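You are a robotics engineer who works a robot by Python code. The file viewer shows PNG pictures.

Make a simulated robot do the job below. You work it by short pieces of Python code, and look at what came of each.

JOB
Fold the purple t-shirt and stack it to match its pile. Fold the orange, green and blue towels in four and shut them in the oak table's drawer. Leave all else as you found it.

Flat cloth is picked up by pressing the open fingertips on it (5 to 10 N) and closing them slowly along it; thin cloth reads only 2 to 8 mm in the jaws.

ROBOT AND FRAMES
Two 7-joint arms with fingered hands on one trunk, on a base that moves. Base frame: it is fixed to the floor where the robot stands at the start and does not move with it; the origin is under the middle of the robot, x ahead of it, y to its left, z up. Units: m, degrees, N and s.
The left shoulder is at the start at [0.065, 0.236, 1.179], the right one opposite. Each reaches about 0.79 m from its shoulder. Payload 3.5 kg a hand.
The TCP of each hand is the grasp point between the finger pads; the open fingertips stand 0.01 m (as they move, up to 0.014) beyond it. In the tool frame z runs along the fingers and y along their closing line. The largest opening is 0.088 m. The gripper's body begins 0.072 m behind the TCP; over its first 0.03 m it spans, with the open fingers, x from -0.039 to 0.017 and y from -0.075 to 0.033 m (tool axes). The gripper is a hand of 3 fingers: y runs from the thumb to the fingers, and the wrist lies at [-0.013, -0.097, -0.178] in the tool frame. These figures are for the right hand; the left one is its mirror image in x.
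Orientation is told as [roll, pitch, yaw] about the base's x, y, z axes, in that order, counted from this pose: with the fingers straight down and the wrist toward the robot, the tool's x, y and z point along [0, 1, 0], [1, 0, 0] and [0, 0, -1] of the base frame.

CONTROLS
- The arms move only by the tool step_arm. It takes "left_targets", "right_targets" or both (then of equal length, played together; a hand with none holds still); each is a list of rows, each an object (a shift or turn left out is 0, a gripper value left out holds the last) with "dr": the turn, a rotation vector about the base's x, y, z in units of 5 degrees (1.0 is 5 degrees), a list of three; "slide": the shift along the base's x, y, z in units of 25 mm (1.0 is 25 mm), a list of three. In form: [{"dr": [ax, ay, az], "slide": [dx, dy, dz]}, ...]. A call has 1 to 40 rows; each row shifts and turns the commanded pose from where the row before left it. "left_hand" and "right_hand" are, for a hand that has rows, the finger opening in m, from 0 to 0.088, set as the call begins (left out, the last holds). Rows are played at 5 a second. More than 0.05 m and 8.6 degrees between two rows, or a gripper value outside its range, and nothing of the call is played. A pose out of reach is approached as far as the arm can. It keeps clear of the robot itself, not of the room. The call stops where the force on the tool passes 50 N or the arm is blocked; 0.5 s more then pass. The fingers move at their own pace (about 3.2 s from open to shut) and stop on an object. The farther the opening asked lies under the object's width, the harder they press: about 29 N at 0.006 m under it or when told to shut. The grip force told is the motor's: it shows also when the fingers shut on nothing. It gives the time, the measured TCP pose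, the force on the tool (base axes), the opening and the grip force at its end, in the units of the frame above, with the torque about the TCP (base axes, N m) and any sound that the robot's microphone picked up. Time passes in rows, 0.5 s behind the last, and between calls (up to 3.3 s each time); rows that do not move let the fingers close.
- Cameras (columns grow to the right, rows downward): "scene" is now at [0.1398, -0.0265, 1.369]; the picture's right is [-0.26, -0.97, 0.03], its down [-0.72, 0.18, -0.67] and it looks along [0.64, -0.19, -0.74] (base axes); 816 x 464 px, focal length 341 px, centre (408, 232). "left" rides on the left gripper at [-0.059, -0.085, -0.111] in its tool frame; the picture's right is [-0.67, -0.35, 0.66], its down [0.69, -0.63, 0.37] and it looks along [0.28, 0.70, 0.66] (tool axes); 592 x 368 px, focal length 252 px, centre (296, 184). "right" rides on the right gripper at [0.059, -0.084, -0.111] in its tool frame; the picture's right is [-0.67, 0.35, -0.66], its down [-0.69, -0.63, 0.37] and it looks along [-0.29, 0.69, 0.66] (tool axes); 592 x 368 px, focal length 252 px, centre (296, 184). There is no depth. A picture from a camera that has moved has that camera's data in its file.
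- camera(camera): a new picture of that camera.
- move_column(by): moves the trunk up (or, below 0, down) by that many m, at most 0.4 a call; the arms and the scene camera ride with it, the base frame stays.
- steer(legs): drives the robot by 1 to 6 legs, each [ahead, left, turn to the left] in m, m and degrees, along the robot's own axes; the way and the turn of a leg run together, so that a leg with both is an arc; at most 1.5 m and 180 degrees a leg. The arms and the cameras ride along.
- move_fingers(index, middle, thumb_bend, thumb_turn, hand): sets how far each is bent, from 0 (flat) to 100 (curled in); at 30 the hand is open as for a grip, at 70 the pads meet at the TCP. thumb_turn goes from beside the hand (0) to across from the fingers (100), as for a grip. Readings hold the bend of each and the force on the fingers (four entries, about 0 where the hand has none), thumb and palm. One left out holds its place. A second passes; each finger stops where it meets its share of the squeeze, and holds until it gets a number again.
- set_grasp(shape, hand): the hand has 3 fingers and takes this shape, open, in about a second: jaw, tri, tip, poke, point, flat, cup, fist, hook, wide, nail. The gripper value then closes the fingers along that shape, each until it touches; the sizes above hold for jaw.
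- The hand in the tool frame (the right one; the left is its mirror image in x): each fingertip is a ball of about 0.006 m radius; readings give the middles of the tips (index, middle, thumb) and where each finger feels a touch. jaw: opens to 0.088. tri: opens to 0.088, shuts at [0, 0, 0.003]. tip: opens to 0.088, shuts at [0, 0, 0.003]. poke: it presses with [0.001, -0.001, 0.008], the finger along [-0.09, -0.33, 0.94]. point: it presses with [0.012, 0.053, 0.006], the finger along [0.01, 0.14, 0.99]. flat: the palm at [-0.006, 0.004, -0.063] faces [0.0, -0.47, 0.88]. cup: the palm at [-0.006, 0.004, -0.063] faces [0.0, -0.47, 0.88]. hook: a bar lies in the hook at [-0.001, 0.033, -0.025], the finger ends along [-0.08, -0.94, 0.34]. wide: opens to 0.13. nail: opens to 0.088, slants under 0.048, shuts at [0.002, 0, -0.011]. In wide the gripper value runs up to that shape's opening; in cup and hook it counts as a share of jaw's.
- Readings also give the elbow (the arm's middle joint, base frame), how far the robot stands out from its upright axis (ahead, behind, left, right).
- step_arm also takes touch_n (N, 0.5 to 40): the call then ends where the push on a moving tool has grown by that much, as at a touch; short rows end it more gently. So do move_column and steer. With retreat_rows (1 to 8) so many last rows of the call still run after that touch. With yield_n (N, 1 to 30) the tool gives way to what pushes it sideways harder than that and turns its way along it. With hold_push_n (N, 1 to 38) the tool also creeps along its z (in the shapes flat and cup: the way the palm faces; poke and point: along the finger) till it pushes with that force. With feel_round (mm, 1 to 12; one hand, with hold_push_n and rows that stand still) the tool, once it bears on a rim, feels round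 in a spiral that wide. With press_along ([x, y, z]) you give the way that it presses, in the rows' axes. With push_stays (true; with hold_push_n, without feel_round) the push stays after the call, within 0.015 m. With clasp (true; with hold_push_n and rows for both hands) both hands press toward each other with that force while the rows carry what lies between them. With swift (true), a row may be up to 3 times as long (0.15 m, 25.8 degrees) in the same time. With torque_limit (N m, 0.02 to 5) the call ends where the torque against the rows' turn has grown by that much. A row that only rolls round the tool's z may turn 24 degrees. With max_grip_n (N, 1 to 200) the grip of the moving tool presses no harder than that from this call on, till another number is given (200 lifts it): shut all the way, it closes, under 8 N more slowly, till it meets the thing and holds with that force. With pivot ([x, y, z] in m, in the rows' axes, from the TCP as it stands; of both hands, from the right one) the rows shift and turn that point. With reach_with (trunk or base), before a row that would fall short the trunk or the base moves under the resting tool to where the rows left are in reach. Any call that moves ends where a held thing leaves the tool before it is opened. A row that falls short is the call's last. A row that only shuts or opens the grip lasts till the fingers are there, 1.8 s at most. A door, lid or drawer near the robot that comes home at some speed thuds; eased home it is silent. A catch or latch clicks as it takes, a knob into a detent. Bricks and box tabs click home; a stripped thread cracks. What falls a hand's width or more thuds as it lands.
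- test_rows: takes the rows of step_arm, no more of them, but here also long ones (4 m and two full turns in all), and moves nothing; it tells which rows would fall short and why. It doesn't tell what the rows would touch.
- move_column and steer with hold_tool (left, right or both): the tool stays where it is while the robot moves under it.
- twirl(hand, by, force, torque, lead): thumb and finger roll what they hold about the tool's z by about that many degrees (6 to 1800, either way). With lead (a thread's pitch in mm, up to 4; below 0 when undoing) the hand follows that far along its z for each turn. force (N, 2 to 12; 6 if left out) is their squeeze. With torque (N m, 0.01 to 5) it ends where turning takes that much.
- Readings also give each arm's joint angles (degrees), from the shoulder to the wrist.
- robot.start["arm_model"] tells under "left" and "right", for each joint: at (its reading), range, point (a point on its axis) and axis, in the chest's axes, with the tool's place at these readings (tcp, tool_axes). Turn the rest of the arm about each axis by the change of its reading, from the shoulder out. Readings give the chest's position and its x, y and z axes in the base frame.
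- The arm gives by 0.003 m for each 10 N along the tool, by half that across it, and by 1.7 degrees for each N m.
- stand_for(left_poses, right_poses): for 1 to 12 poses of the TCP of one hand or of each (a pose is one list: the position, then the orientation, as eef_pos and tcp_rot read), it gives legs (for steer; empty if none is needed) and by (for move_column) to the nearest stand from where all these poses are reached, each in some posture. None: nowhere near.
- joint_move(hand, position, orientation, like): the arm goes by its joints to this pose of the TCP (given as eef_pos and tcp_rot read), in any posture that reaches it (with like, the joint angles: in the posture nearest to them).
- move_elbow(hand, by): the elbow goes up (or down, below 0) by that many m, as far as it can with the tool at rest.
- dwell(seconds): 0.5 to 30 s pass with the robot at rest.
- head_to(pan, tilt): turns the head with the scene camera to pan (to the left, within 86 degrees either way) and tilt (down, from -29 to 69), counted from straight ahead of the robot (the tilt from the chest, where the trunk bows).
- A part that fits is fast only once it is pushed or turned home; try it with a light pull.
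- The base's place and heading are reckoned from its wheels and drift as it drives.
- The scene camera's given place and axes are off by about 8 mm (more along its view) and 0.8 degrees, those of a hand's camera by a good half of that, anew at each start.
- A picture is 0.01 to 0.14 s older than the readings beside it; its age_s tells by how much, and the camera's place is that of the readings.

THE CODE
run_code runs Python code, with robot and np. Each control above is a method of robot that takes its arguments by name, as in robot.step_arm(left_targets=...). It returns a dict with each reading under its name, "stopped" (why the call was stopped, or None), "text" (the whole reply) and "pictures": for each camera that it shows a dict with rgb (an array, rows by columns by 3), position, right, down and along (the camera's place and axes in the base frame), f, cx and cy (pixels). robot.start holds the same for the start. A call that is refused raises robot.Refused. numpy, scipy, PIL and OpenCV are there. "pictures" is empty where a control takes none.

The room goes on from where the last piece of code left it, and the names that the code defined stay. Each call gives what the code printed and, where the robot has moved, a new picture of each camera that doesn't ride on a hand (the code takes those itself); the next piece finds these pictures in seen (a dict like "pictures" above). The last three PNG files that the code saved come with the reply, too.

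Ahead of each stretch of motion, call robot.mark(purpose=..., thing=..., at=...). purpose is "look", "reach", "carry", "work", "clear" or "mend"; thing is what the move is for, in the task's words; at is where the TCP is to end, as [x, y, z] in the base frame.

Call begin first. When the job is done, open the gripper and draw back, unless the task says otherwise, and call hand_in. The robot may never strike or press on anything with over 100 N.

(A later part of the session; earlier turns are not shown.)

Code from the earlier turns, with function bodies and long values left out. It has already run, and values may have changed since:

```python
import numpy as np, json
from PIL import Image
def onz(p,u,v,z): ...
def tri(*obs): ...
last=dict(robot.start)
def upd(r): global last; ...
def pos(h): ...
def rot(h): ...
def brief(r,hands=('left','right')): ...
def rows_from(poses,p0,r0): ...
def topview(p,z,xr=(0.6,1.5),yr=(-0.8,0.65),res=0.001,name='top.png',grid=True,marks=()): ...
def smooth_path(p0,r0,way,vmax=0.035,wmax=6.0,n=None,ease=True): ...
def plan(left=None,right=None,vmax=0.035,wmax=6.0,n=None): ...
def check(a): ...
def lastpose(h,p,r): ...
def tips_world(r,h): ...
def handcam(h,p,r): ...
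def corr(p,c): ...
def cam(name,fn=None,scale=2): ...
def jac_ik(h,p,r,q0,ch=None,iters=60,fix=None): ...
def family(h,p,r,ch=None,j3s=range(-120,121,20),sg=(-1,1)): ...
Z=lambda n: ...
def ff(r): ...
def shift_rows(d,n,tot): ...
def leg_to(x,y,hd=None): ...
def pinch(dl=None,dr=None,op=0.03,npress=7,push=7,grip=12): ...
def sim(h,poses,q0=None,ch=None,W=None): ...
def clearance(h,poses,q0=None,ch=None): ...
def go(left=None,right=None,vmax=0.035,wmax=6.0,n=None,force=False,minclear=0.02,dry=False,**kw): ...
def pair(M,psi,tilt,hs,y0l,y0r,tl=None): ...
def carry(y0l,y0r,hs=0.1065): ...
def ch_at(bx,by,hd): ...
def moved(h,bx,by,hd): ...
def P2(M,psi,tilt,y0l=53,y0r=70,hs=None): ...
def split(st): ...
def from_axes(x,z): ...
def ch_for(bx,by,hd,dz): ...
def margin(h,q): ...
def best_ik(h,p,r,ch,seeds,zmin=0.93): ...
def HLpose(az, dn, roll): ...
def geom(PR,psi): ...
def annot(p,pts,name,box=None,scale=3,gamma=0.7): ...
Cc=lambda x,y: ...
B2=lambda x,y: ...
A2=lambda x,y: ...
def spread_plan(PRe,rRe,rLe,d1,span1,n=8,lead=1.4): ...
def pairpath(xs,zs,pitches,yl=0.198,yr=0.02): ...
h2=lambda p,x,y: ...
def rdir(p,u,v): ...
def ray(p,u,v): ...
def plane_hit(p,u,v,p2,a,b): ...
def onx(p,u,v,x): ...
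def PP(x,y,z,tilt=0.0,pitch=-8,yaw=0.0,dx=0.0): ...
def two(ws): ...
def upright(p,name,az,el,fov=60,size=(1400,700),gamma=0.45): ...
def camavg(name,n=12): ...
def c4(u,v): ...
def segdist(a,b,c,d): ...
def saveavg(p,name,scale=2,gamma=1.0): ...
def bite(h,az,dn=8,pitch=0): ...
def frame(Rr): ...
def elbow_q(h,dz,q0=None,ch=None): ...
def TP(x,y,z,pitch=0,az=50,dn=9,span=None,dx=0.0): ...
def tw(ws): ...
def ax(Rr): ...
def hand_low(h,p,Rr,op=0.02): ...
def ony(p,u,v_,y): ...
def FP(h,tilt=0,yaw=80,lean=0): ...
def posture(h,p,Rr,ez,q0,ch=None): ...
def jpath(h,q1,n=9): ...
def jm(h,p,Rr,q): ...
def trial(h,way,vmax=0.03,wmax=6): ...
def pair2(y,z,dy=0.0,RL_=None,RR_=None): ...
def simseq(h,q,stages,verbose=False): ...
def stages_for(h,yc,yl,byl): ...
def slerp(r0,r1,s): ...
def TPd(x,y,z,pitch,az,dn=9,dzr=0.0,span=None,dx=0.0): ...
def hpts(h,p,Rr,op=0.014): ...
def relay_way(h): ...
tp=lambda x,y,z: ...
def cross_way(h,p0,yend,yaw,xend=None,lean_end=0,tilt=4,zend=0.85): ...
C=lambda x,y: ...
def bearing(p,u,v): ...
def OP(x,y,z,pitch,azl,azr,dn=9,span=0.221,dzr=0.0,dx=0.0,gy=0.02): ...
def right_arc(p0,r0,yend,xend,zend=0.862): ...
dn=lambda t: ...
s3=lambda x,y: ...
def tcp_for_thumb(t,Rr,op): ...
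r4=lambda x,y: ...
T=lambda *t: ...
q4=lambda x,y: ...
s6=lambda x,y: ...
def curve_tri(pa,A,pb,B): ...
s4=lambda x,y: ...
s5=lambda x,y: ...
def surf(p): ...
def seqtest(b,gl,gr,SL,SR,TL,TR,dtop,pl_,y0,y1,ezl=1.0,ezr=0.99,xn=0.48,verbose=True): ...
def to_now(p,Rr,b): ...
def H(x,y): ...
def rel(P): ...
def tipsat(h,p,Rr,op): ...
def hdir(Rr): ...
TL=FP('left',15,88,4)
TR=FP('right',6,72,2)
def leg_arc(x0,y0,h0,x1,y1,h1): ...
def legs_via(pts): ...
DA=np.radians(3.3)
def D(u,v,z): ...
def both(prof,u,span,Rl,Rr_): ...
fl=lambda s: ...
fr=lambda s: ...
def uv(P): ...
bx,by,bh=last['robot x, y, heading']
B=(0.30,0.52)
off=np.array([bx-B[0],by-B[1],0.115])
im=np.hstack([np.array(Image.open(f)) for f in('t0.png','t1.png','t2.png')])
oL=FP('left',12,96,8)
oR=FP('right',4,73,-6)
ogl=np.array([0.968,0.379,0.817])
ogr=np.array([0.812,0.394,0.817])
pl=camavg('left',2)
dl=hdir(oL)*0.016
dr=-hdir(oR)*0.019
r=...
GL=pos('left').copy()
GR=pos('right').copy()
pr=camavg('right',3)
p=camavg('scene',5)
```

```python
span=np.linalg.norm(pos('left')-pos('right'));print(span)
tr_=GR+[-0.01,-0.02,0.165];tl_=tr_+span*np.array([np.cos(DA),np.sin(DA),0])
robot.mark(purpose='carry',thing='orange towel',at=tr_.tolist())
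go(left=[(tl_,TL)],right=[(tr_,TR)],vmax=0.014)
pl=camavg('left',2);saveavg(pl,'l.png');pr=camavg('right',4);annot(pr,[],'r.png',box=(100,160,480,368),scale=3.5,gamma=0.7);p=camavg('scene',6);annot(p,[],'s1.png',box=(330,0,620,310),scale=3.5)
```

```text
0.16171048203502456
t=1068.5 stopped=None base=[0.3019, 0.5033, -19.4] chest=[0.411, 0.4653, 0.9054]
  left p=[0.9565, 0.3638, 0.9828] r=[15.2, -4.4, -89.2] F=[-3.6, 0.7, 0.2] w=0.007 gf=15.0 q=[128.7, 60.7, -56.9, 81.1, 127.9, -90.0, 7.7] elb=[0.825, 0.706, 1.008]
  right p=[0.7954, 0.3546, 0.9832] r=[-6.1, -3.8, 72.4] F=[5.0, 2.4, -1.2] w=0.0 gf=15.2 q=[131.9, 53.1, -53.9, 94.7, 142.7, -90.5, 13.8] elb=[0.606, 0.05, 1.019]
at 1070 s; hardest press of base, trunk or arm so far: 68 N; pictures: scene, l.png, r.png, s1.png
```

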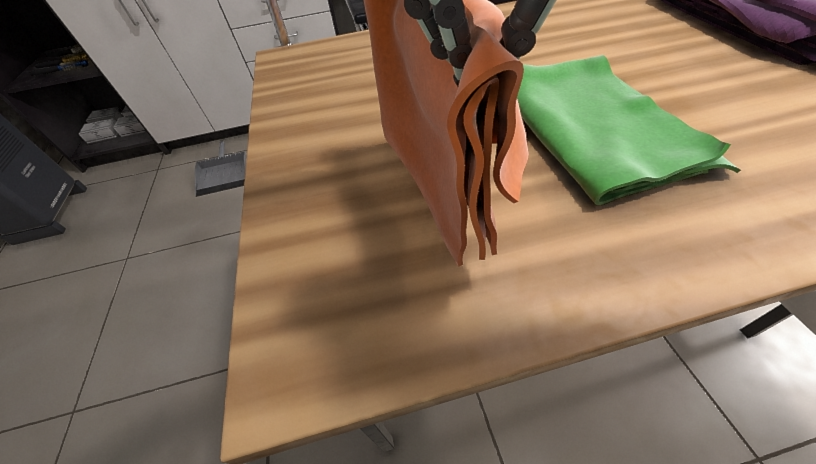

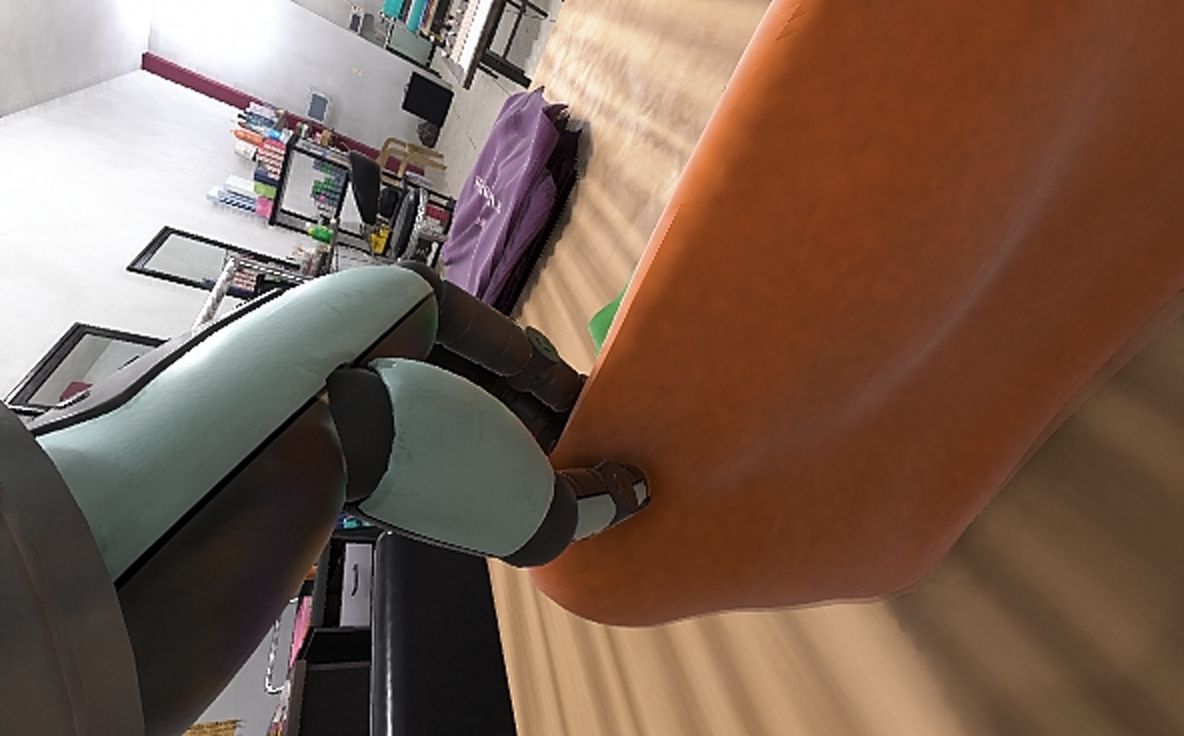

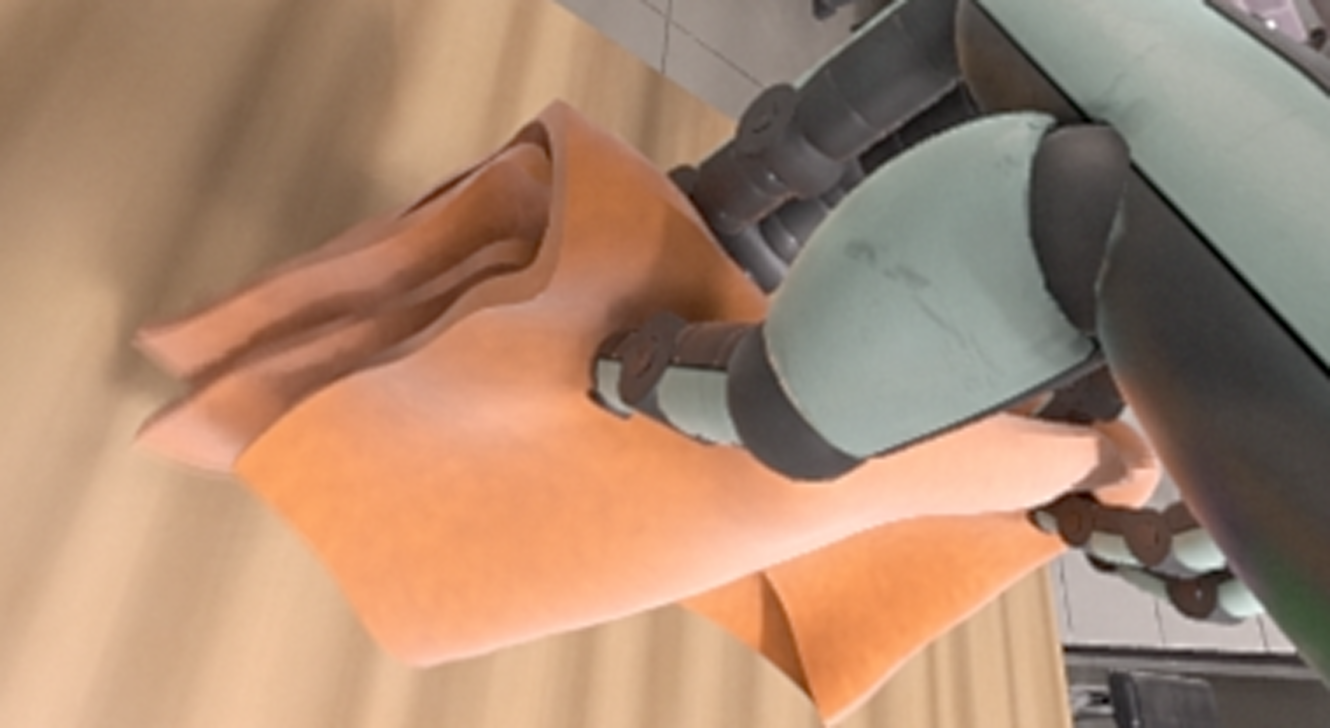

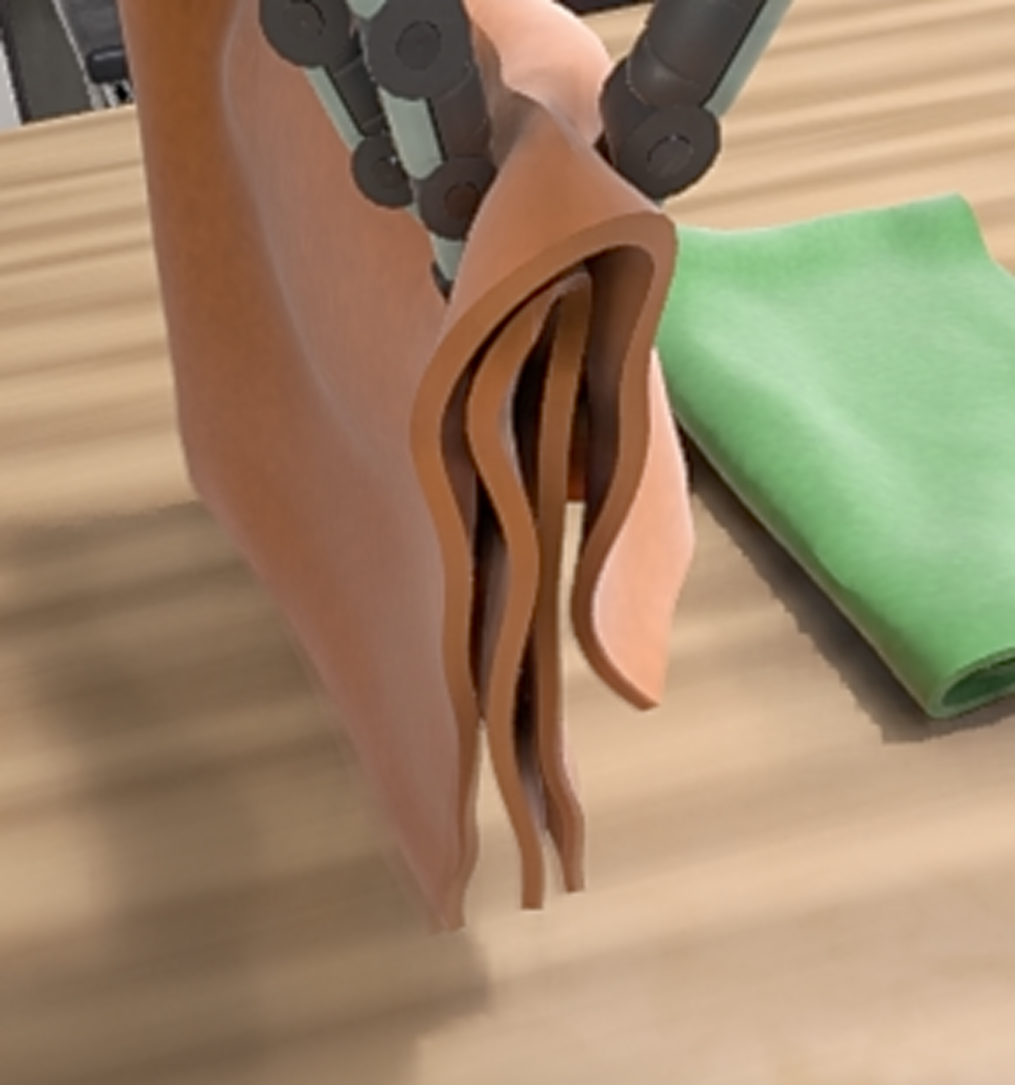

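```python
for nm,a,b in [('second',(482,259.5),(139,256.6)),('third',(494,254.5),(138.6,286.5)),('top',(516,202.5),(167.5,292.5))]:
    print(nm,tri((p,*a),(pr,*b)))
print('bottom near',[onz(p,460,265.7,z).round(3) for z in (0.81,0.82,0.83,0.84)])
print('bottom far',tri((p,384,136),h2(pl,905,592)))
pl=camavg('left',2);annot(pl,[],'l.png',box=(330,0,592,330),scale=3,gamma=0.6)
bx,by,bh=last['robot x, y, heading']
for PB in [(0.0,0.09),(0.0,0.13),(0.02,0.16),(0.03,0.2),(-0.02,0.05)]:
  ch2=ch_for(*PB,bh,-0.052);print(PB)
  for h,Rt,Re,u in(('left',TL,FP('left',12,86,-6),0.222),('right',TR,FP('right',4,74,4),0.06)):
    p2=pos(h)+[PB[0]-bx,PB[1]-by,0];o_=np.array([0,0.02,0])
    o=simseq(h,np.array(last[h+'_joint angles']),[(ch2,p2,Rt,[(D(u,0.29,0.85)+o_,Rt)]),(ch2,D(u,0.29,0.85)+o_,Rt,[(D(u,0.47,0.716)+o_,Re)])])
    print('  ',h,p2.round(3),[(float(x[0]),x[1],float(x[2]),x[4]) for x in o])
```

```text
second (array([0.7531, 0.3493, 0.8601]), [0.0005, 0.0005])
third (array([0.7682, 0.3328, 0.8402]), [0.0004, 0.0004])
top (array([0.7694, 0.3238, 0.8969]), [0.0012, 0.0012])
bottom near [array([0.783, 0.355, 0.81 ]), array([0.777, 0.357, 0.82 ]), array([0.77 , 0.359, 0.83 ]), array([0.764, 0.362, 0.84 ])]
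bottom far (array([0.9746, 0.3936, 0.8275]), [0.0022, 0.0022])
(0.0, 0.09)
   left [ 0.655 -0.049  0.983] [(0.154, 38, 0.0003, array([0.52 , 0.141, 0.95 ])), (0.077, 45, 0.0002, array([0.54 , 0.305, 0.901]))]
   right [ 0.494 -0.059  0.983] [(0.161, 18, 0.0002, array([ 0.2  , -0.465,  0.928])), (0.04, 20, 0.0, array([ 0.284, -0.409,  0.848]))]
(0.0, 0.13)
   left [ 0.655 -0.009  0.983] [(0.156, 38, 0.0, array([0.494, 0.132, 0.953])), (0.077, 45, 0.0002, array([0.544, 0.306, 0.901]))]
   right [ 0.494 -0.019  0.983] [(0.161, 14, 0.0002, array([ 0.185, -0.431,  0.929])), (0.042, 16, 0.0, array([ 0.258, -0.39 ,  0.851]))]
(0.02, 0.16)
   left [0.675 0.021 0.983] [(0.158, 35, 0.0003, array([0.491, 0.132, 0.957])), (0.077, 39, 0.0002, array([0.564, 0.309, 0.905]))]
   right [0.514 0.011 0.983] [(0.164, 9, 0.0002, array([ 0.177, -0.408,  0.935])), (0.046, 11, 0.0, array([ 0.246, -0.381,  0.858]))]
(0.03, 0.2)
   left [0.685 0.061 0.983] [(0.16, 9, 0.0062, array([0.444, 0.119, 0.963])), (0.062, 0, 0.0583, array([0.467, 0.132, 0.919]))]
   right [0.524 0.051 0.983] [(0.165, 4, 0.0003, array([ 0.169, -0.371,  0.939])), (0.055, 6, 0.0002, array([ 0.223, -0.358,  0.868]))]
(-0.02, 0.05)
   left [ 0.635 -0.089  0.983] [(0.151, 38, 0.0003, array([0.512, 0.137, 0.945])), (0.077, 45, 0.0002, array([0.513, 0.298, 0.898]))]
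   right [ 0.474 -0.099  0.983] [(0.16, 21, 0.0002, array([ 0.214, -0.489,  0.926])), (0.032, 26, 0.0003, array([ 0.296, -0.417,  0.847]))]
at 1070 s; hardest press of base, trunk or arm so far: 68 N; pictures: l.png
```

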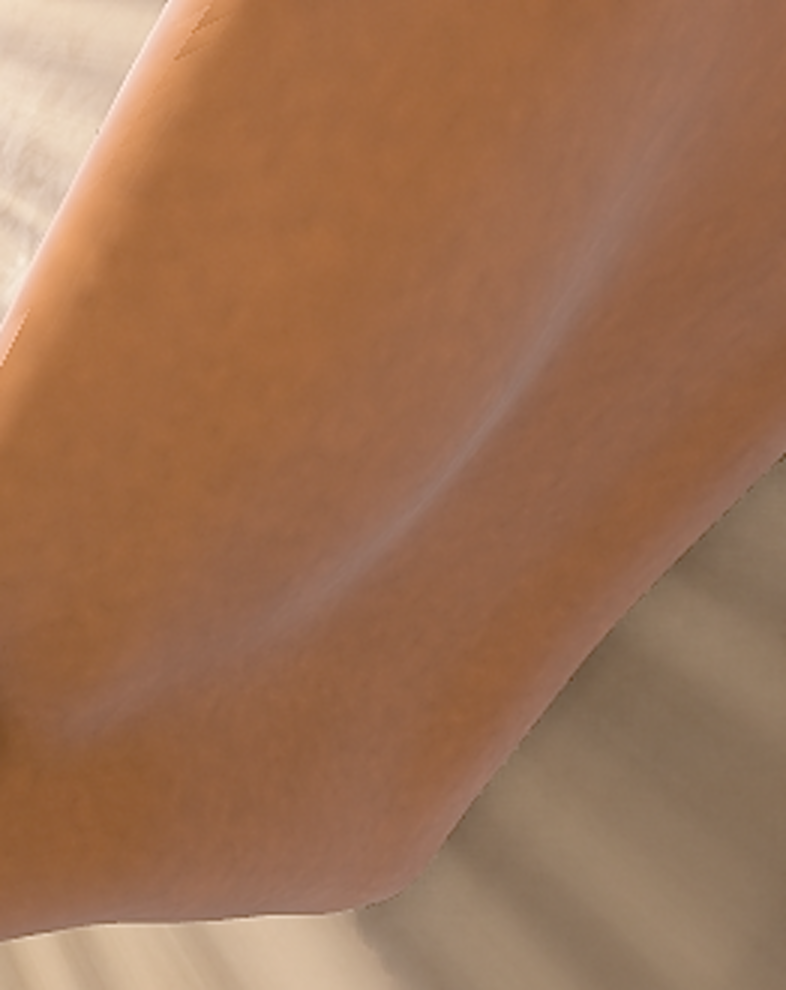

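```python
robot.mark(purpose='carry',thing='orange towel',at=[0.494,-0.059,0.983])
r=upd(robot.steer(legs=legs_via([(0.10,0.44,None),(0.005,0.08,None)])));brief(r);print([l for l in r['text'].split('\n') if 'lean' in l or 'stop' in l])
p=camavg('scene',5);saveavg(p,'s0.png');pl=camavg('left',3);pr=camavg('right',3);saveavg(pr,'r.png');saveavg(pl,'l.png')
```

```text
t=1074.4 stopped=None base=[0.0046, 0.093, -19.3] chest=[0.1201, 0.0533, 0.9054]
  left p=[0.666, -0.0454, 0.9824] r=[15.2, -4.4, -88.8] F=[-4.1, -0.9, 0.0] w=0.007 gf=14.7 q=[128.7, 60.8, -56.9, 81.2, 127.8, -89.9, 7.7] elb=[0.532, 0.297, 1.008]
  right p=[0.5051, -0.0557, 0.9828] r=[-6.1, -3.8, 72.7] F=[3.3, 1.0, 0.7] w=0.0 gf=15.5 q=[131.8, 53.1, -53.9, 94.8, 142.7, -90.5, 13.8] elb=[0.318, -0.361, 1.018]
['stops so far: 2']
at 1076 s; hardest press of base, trunk or arm so far: 68 N; pictures: scene, s0.png, r.png, l.png
```

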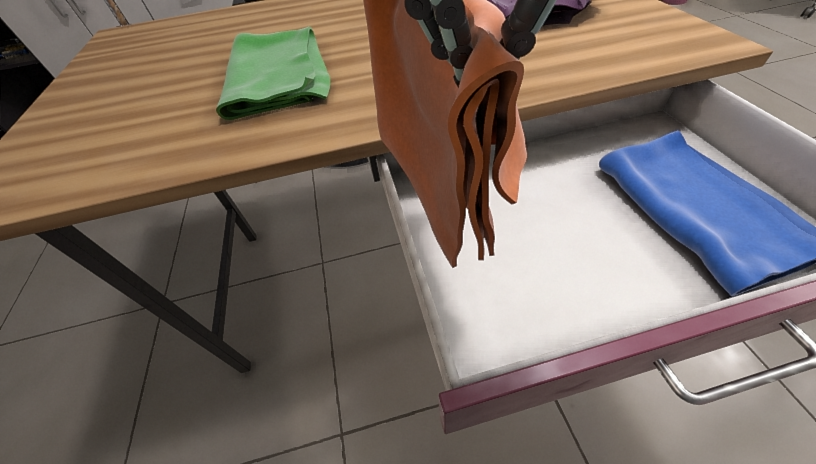

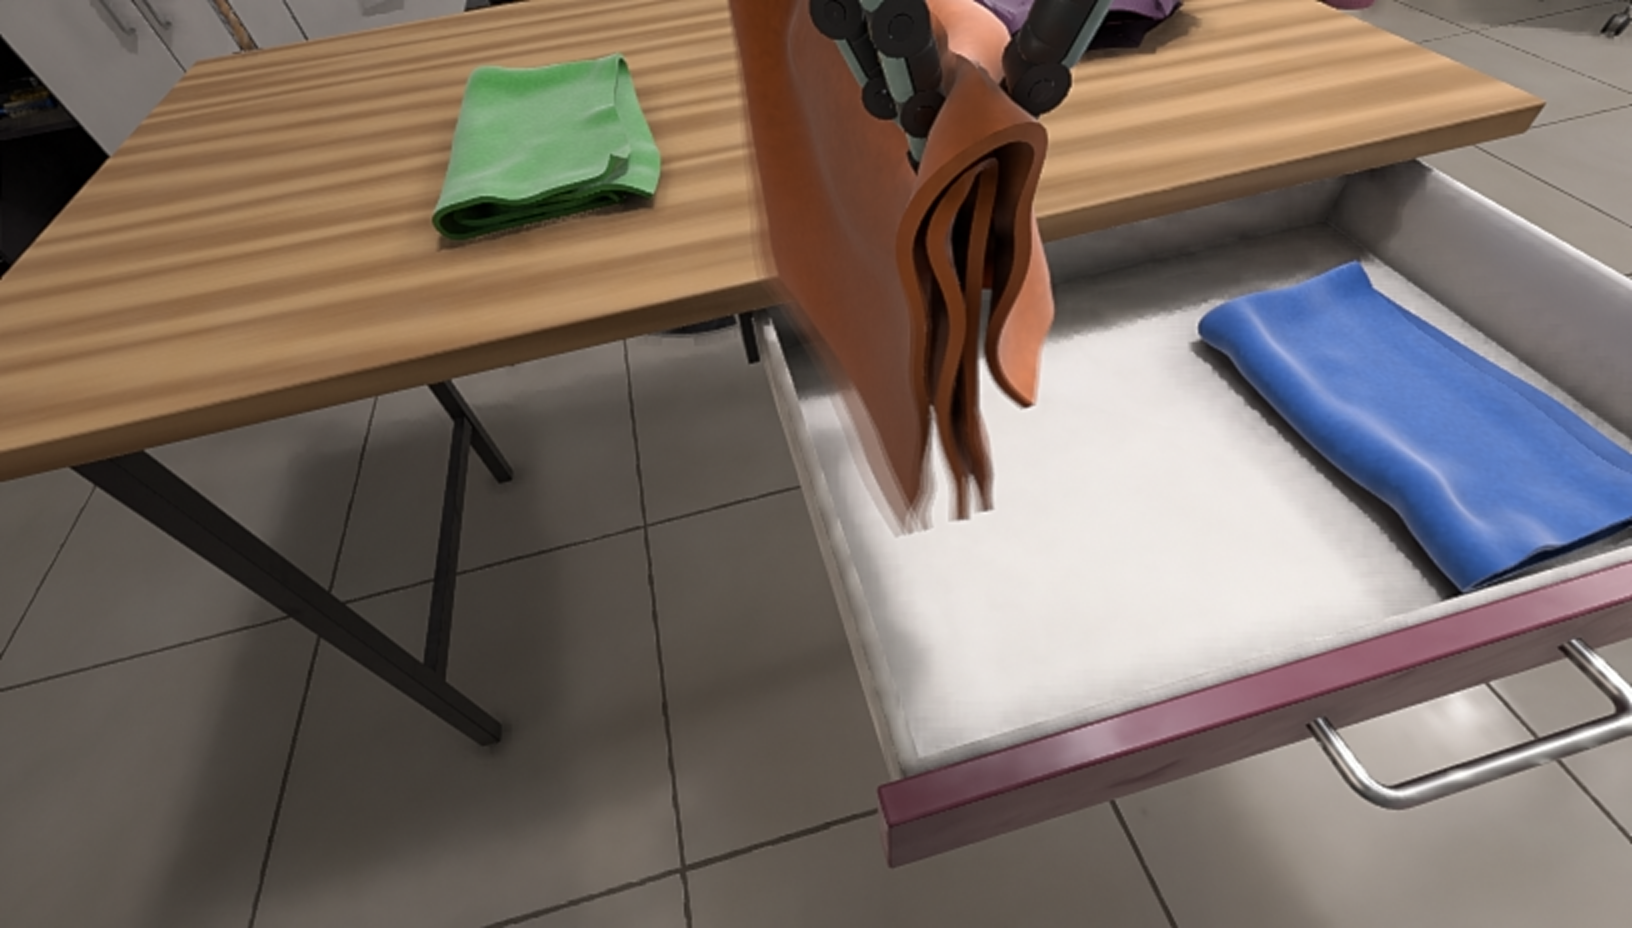

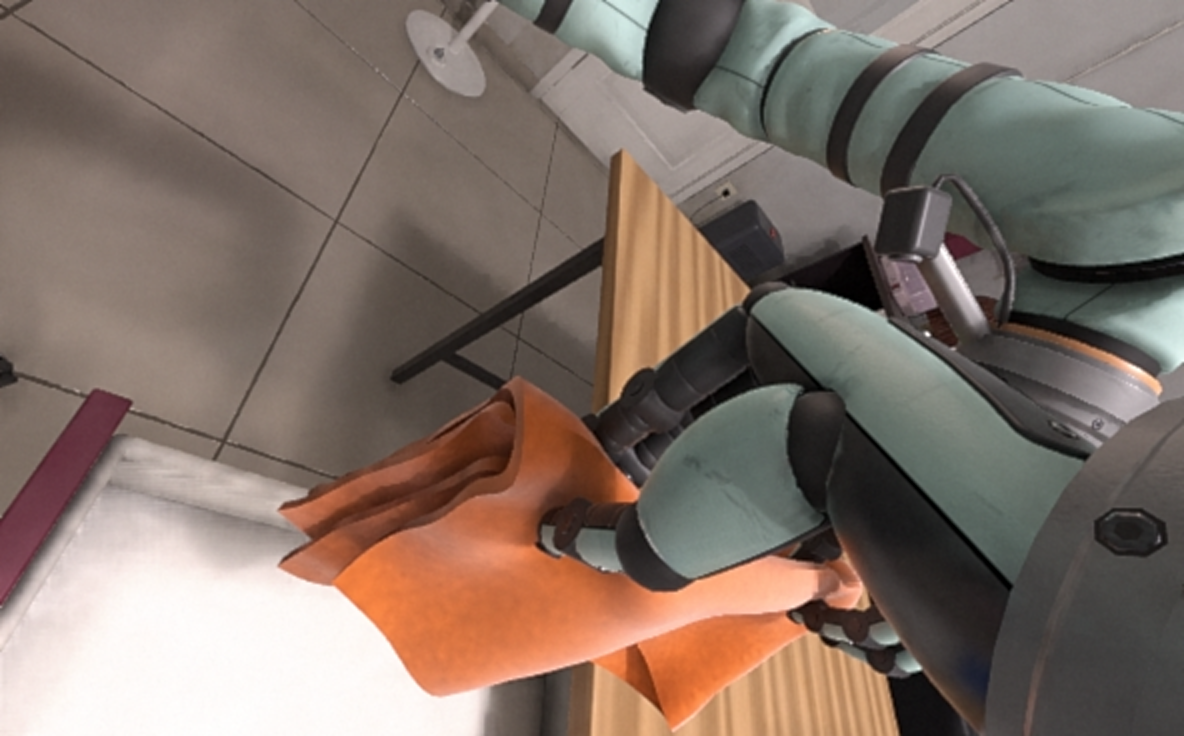

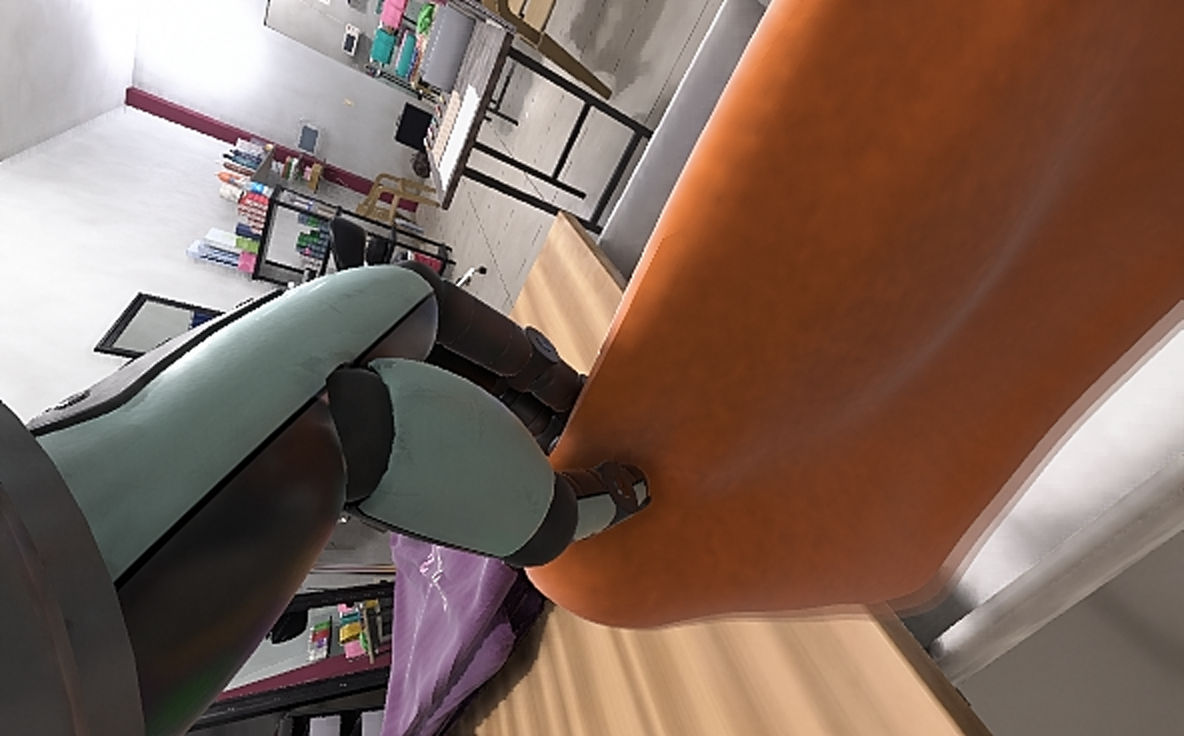

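```python
print('panel corner',tri(h2(p,879,789),h2(pr,132,401)),tri(h2(p,888,825),h2(pr,94,389)))
print('panel top inner',[onz(p,*H(*x),0.771).round(3) for x in [(879,789),(1300,660),(1630,562)]],'outer',[onz(p,*H(*x),0.771).round(3) for x in [(888,825),(1630,595)]])
print('left wall top inner',[onz(p,*H(*x),0.76).round(3) for x in [(772,322),(903,770)]],[onz(pr,*H(*x),0.76).round(3) for x in [(122,452),(285,500)]],[onz(pl,*H(*x),0.76).round(3) for x in [(935,645),(1180,452)]])
print('left wall foot',[onz(p,*H(*x),0.685).round(3) for x in [(920,757),(860,570)]],[onz(pr,*H(*x),0.685).round(3) for x in [(108,484),(280,530)]])
print('back right corner',onz(p,*H(1327,221),0.685).round(3),'table edge',[onz(p,*H(*x),0.802).round(3) for x in [(0,452),(760,278),(1050,215),(1545,104)]])
print('blue spine',[onz(p,*H(*x),0.70).round(3) for x in [(1199,330),(1400,510),(1462,590)]])
print('green',[onz(p,*H(*x),0.815).round(3) for x in [(433,222),(470,75),(655,196)]])
```

```text
panel corner (array([ 0.4022, -0.0124,  0.7733]), [0.0013, 0.0013]) (array([ 0.3884, -0.0132,  0.7728]), [0.0006, 0.0006])
panel top inner [array([ 0.402, -0.013,  0.771]), array([ 0.416, -0.201,  0.771]), array([ 0.428, -0.366,  0.771])] outer [array([ 0.388, -0.014,  0.771]), array([ 0.414, -0.352,  0.771])]
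left wall top inner [array([ 0.721, -0.011,  0.76 ]), array([ 0.41 , -0.025,  0.76 ])] [array([ 0.412, -0.031,  0.76 ]), array([ 0.489, -0.027,  0.76 ])] [array([ 0.719, -0.008,  0.76 ]), array([ 0.584, -0.02 ,  0.76 ])]
left wall foot [array([ 0.434, -0.042,  0.685]), array([ 0.553, -0.035,  0.685])] [array([ 0.418, -0.03 ,  0.685]), array([ 0.514, -0.025,  0.685])]
back right corner [ 0.816 -0.533  0.685] table edge [array([0.678, 0.456, 0.802]), array([ 0.715, -0.008,  0.802]), array([ 0.727, -0.211,  0.802]), array([ 0.755, -0.6  ,  0.802])]
blue spine [array([ 0.693, -0.336,  0.7  ]), array([ 0.511, -0.362,  0.7  ]), array([ 0.456, -0.357,  0.7  ])]
green [array([0.84 , 0.223, 0.815]), array([1.131, 0.239, 0.815]), array([0.821, 0.056, 0.815])]
at 1076 s; hardest press of base, trunk or arm so far: 68 N; pictures: none, as the robot has not moved
```

```python
DO=np.array([0.449,-0.560]);DA=np.radians(3.9)
print(uv(pos('right')),uv(pos('left')))
span=0.159;un=0.066
EL=FP('left',12,86,1);ER=FP('right',4,74,-2)
fl=lambda s:slerp(TL,EL,s);fr=lambda s:slerp(TR,ER,s)
robot.mark(purpose='carry',thing='orange towel',at=D(un,0.46,0.716).tolist())
wl,wr=both([(0.39,0.94,0.1),(0.29,0.872,0.3),(0.268,0.85,0.35)],un,span,fl,fr)
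go(left=wl,right=wr,vmax=0.022)
pts=[(0.288,0.843),(0.31,0.836),(0.332,0.829),(0.354,0.821),(0.372,0.81)]
a={}
for h,u,f in(('left',un+span,fl),('right',un,fr)):
    a[h+'_targets']=rows_from([(D(u,v,z),f(0.35)) for v,z in pts],pos(h),rot(h))
r=upd(robot.step_arm(**a));brief(r)
p=camavg('scene',4);annot(p,[],'s1.png',box=(400,60,720,340),scale=4,gamma=0.6);pl=camavg('left',3);annot(pl,[],'l.png',scale=2,gamma=0.7);pr=camavg('right',2);saveavg(pr,'r.png')
```

```text
[0.09  0.499] [0.251 0.499]
t=1079.5 stopped=None base=[0.0047, 0.0932, -19.2] chest=[0.12, 0.0522, 0.9053]
  left p=[0.6555, -0.2777, 0.8497] r=[14.2, -3.3, -88.4] F=[-0.4, 0.8, -1.2] w=0.007 gf=14.8 q=[127.6, 18.0, -61.9, 41.8, 106.0, -72.7, -1.8] elb=[0.497, 0.085, 0.955]
  right p=[0.4968, -0.2887, 0.8498] r=[-5.2, -2.4, 72.8] F=[2.4, 0.7, 2.3] w=0.0 gf=15.1 q=[98.4, 79.4, -43.6, 97.5, 150.8, -94.9, -19.3] elb=[0.201, -0.468, 0.928]
t=1081.6 stopped=None base=[0.0047, 0.0932, -19.2] chest=[0.12, 0.053, 0.9055]
  left p=[0.6479, -0.1723, 0.8103] r=[13.7, -3.6, -87.9] F=[-1.8, 0.4, -1.7] w=0.007 gf=15.2 q=[117.3, 42.7, -65.6, 81.0, 101.8, -68.7, 12.4] elb=[0.55, 0.213, 0.932]
  right p=[0.4898, -0.1837, 0.8103] r=[-5.2, -1.9, 72.8] F=[2.6, -0.3, 0.6] w=0.0 gf=15.2 q=[99.4, 71.8, -48.2, 112.1, 134.2, -80.8, -6.9] elb=[0.237, -0.454, 0.912]
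at 1082 s; hardest press of base, trunk or arm so far: 68 N; pictures: scene, s1.png, l.png, r.png
```

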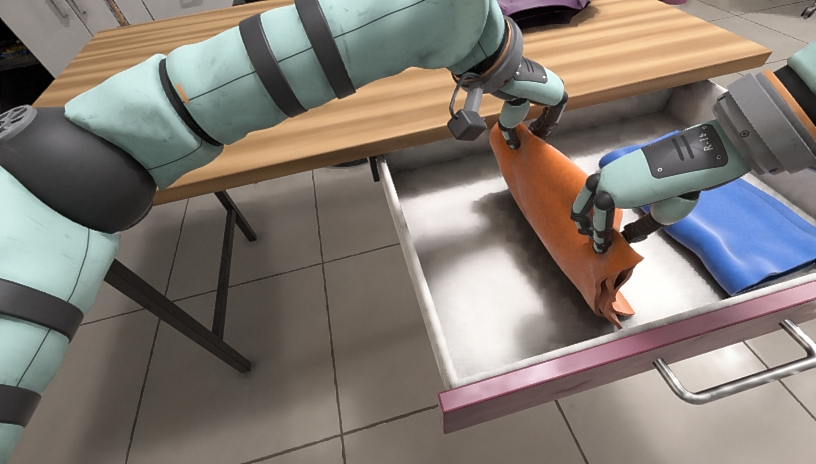

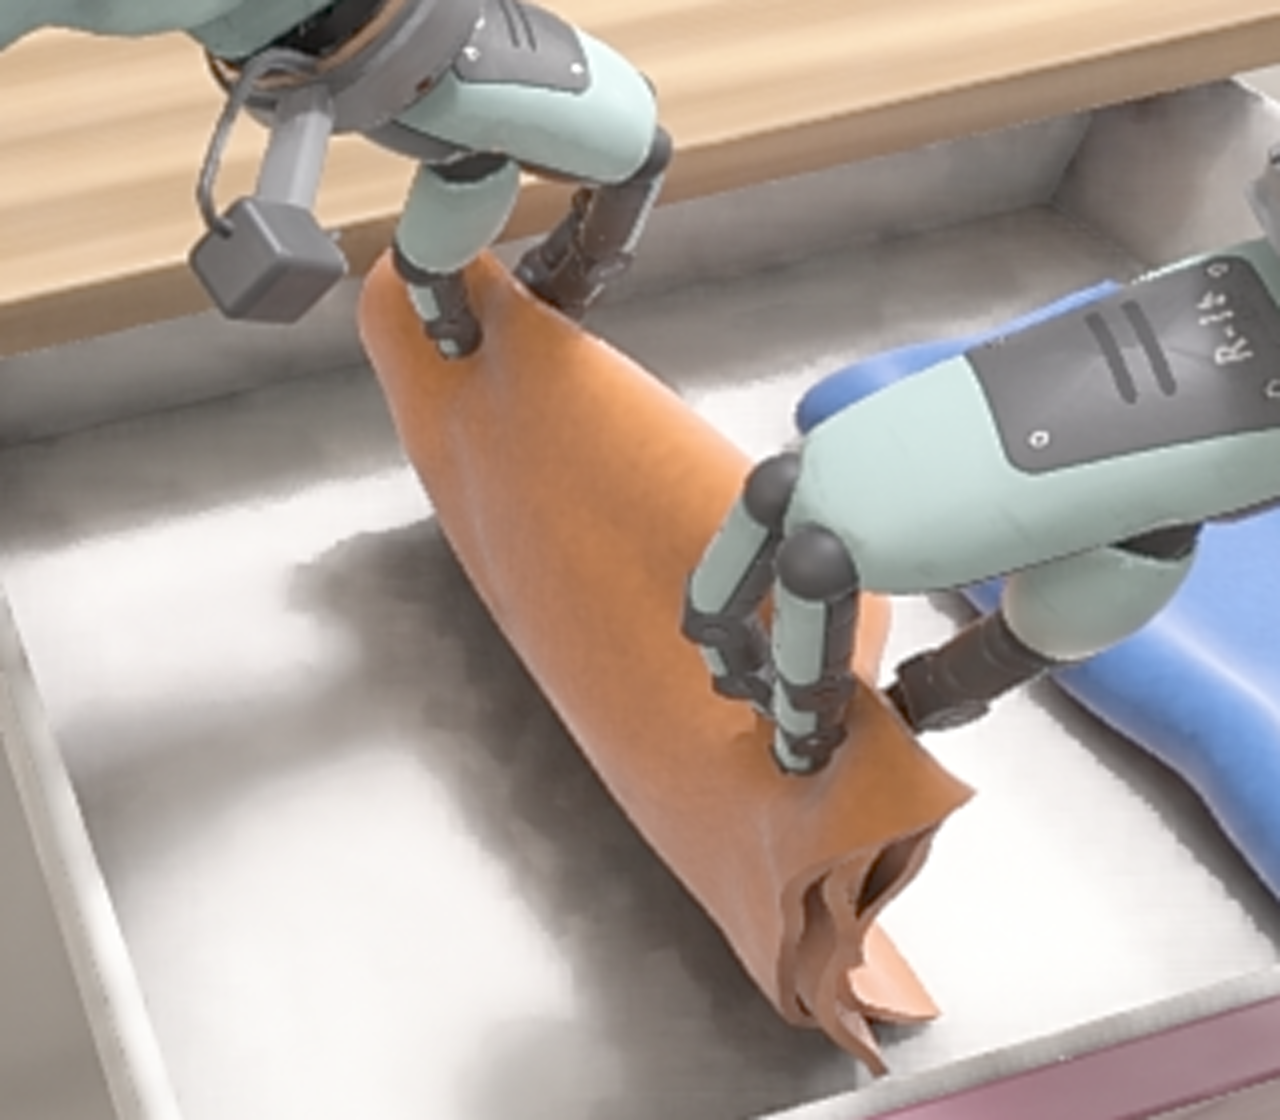

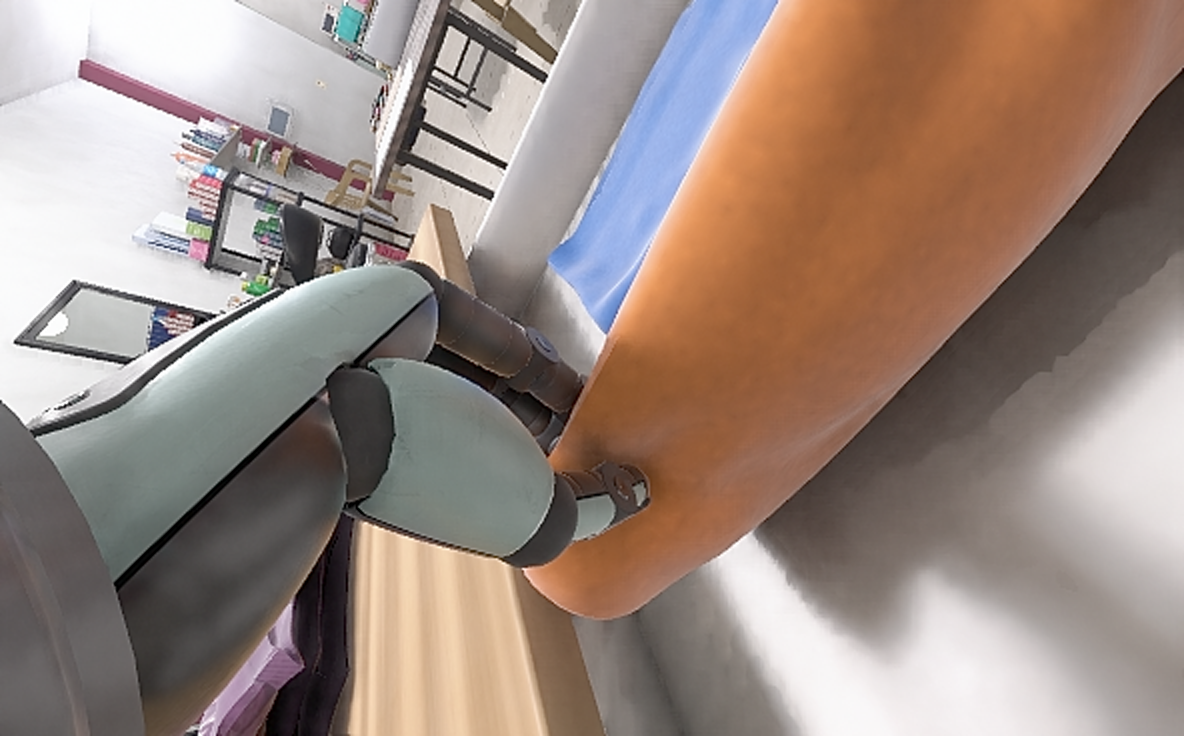

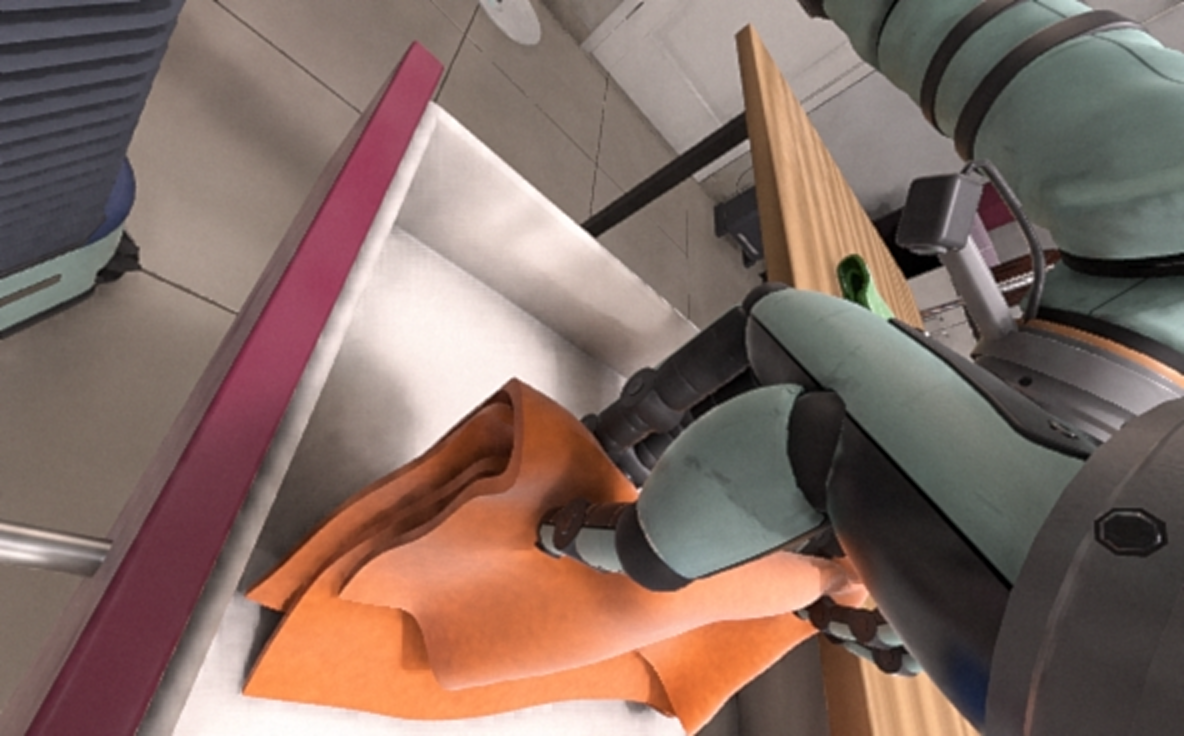

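```python
wl,wr=both([(0.415,0.768,0.65),(0.46,0.718,1.0)],un,span,fl,fr)
go(left=wl,right=wr,vmax=0.014,dry=True)
for h,w in(('left',wl),('right',wr)):
    print(h,[(tuple(uv(x)),round(x[2],3)) for x in hpts(h,*w[-1],0.01)].__repr__().replace('np.float64',''))
go(left=wl,right=wr,vmax=0.014)
p=camavg('scene',4);annot(p,[],'s1.png',box=(360,100,720,400),scale=4,gamma=0.6);pl=camavg('left',3);annot(pl,[],'l.png',scale=2,gamma=0.7);pr=camavg('right',2);saveavg(pr,'r.png')
```

```text
clear left 0.068 (11, np.float64(1.0)) end q [104.  55. -67.  98.  93. -61.  14.] elbow [0.554 0.296 0.885] maxerr 0.0002
clear right 0.045 (11, np.float64(0.2)) end q [ 96.  58. -58. 117. 112. -73.   4.] elbow [ 0.292 -0.418  0.861] maxerr 0.0002
rows 12 ok True
left [(((0.248), (0.537)), (0.794)), (((0.242), (0.538)), (0.823)), (((0.248), (0.429)), (0.798)), (((0.242), (0.43)), (0.827)), (((0.194), (0.537)), (0.783)), (((0.187), (0.538)), (0.812)), (((0.193), (0.429)), (0.786)), (((0.187), (0.43)), (0.815)), (((0.225), (0.442)), (0.719)), (((0.234), (0.425)), (0.752)), (((0.228), (0.427)), (0.781)), (((0.201), (0.427)), (0.775))]
right [(((0.073), (0.379)), (0.794)), (((0.071), (0.38)), (0.824)), (((0.11), (0.48)), (0.792)), (((0.108), (0.482)), (0.822)), (((0.02), (0.398)), (0.79)), (((0.019), (0.399)), (0.82)), (((0.057), (0.499)), (0.788)), (((0.055), (0.501)), (0.818)), (((0.072), (0.477)), (0.718)), (((0.092), (0.49)), (0.748)), (((0.09), (0.49)), (0.778)), (((0.063), (0.499)), (0.777))]
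t=1084.5 stopped=None base=[0.0047, 0.0932, -19.2] chest=[0.1205, 0.0535, 0.9045]
  left p=[0.6421, -0.0855, 0.7183] r=[12.3, -2.0, -86.5] F=[-3.2, -0.1, 2.1] w=0.007 gf=15.3 q=[104.7, 56.5, -67.9, 98.9, 93.3, -60.5, 14.4] elb=[0.55, 0.3, 0.891]
  right p=[0.4832, -0.0964, 0.7181] r=[-3.4, 0.8, 74.1] F=[1.8, -0.6, 2.7] w=0.0 gf=15.0 q=[96.5, 57.6, -57.5, 116.9, 112.6, -73.6, 4.5] elb=[0.289, -0.418, 0.8619]
at 1085 s; hardest press of base, trunk or arm so far: 68 N; pictures: scene, s1.png, l.png, r.png
```

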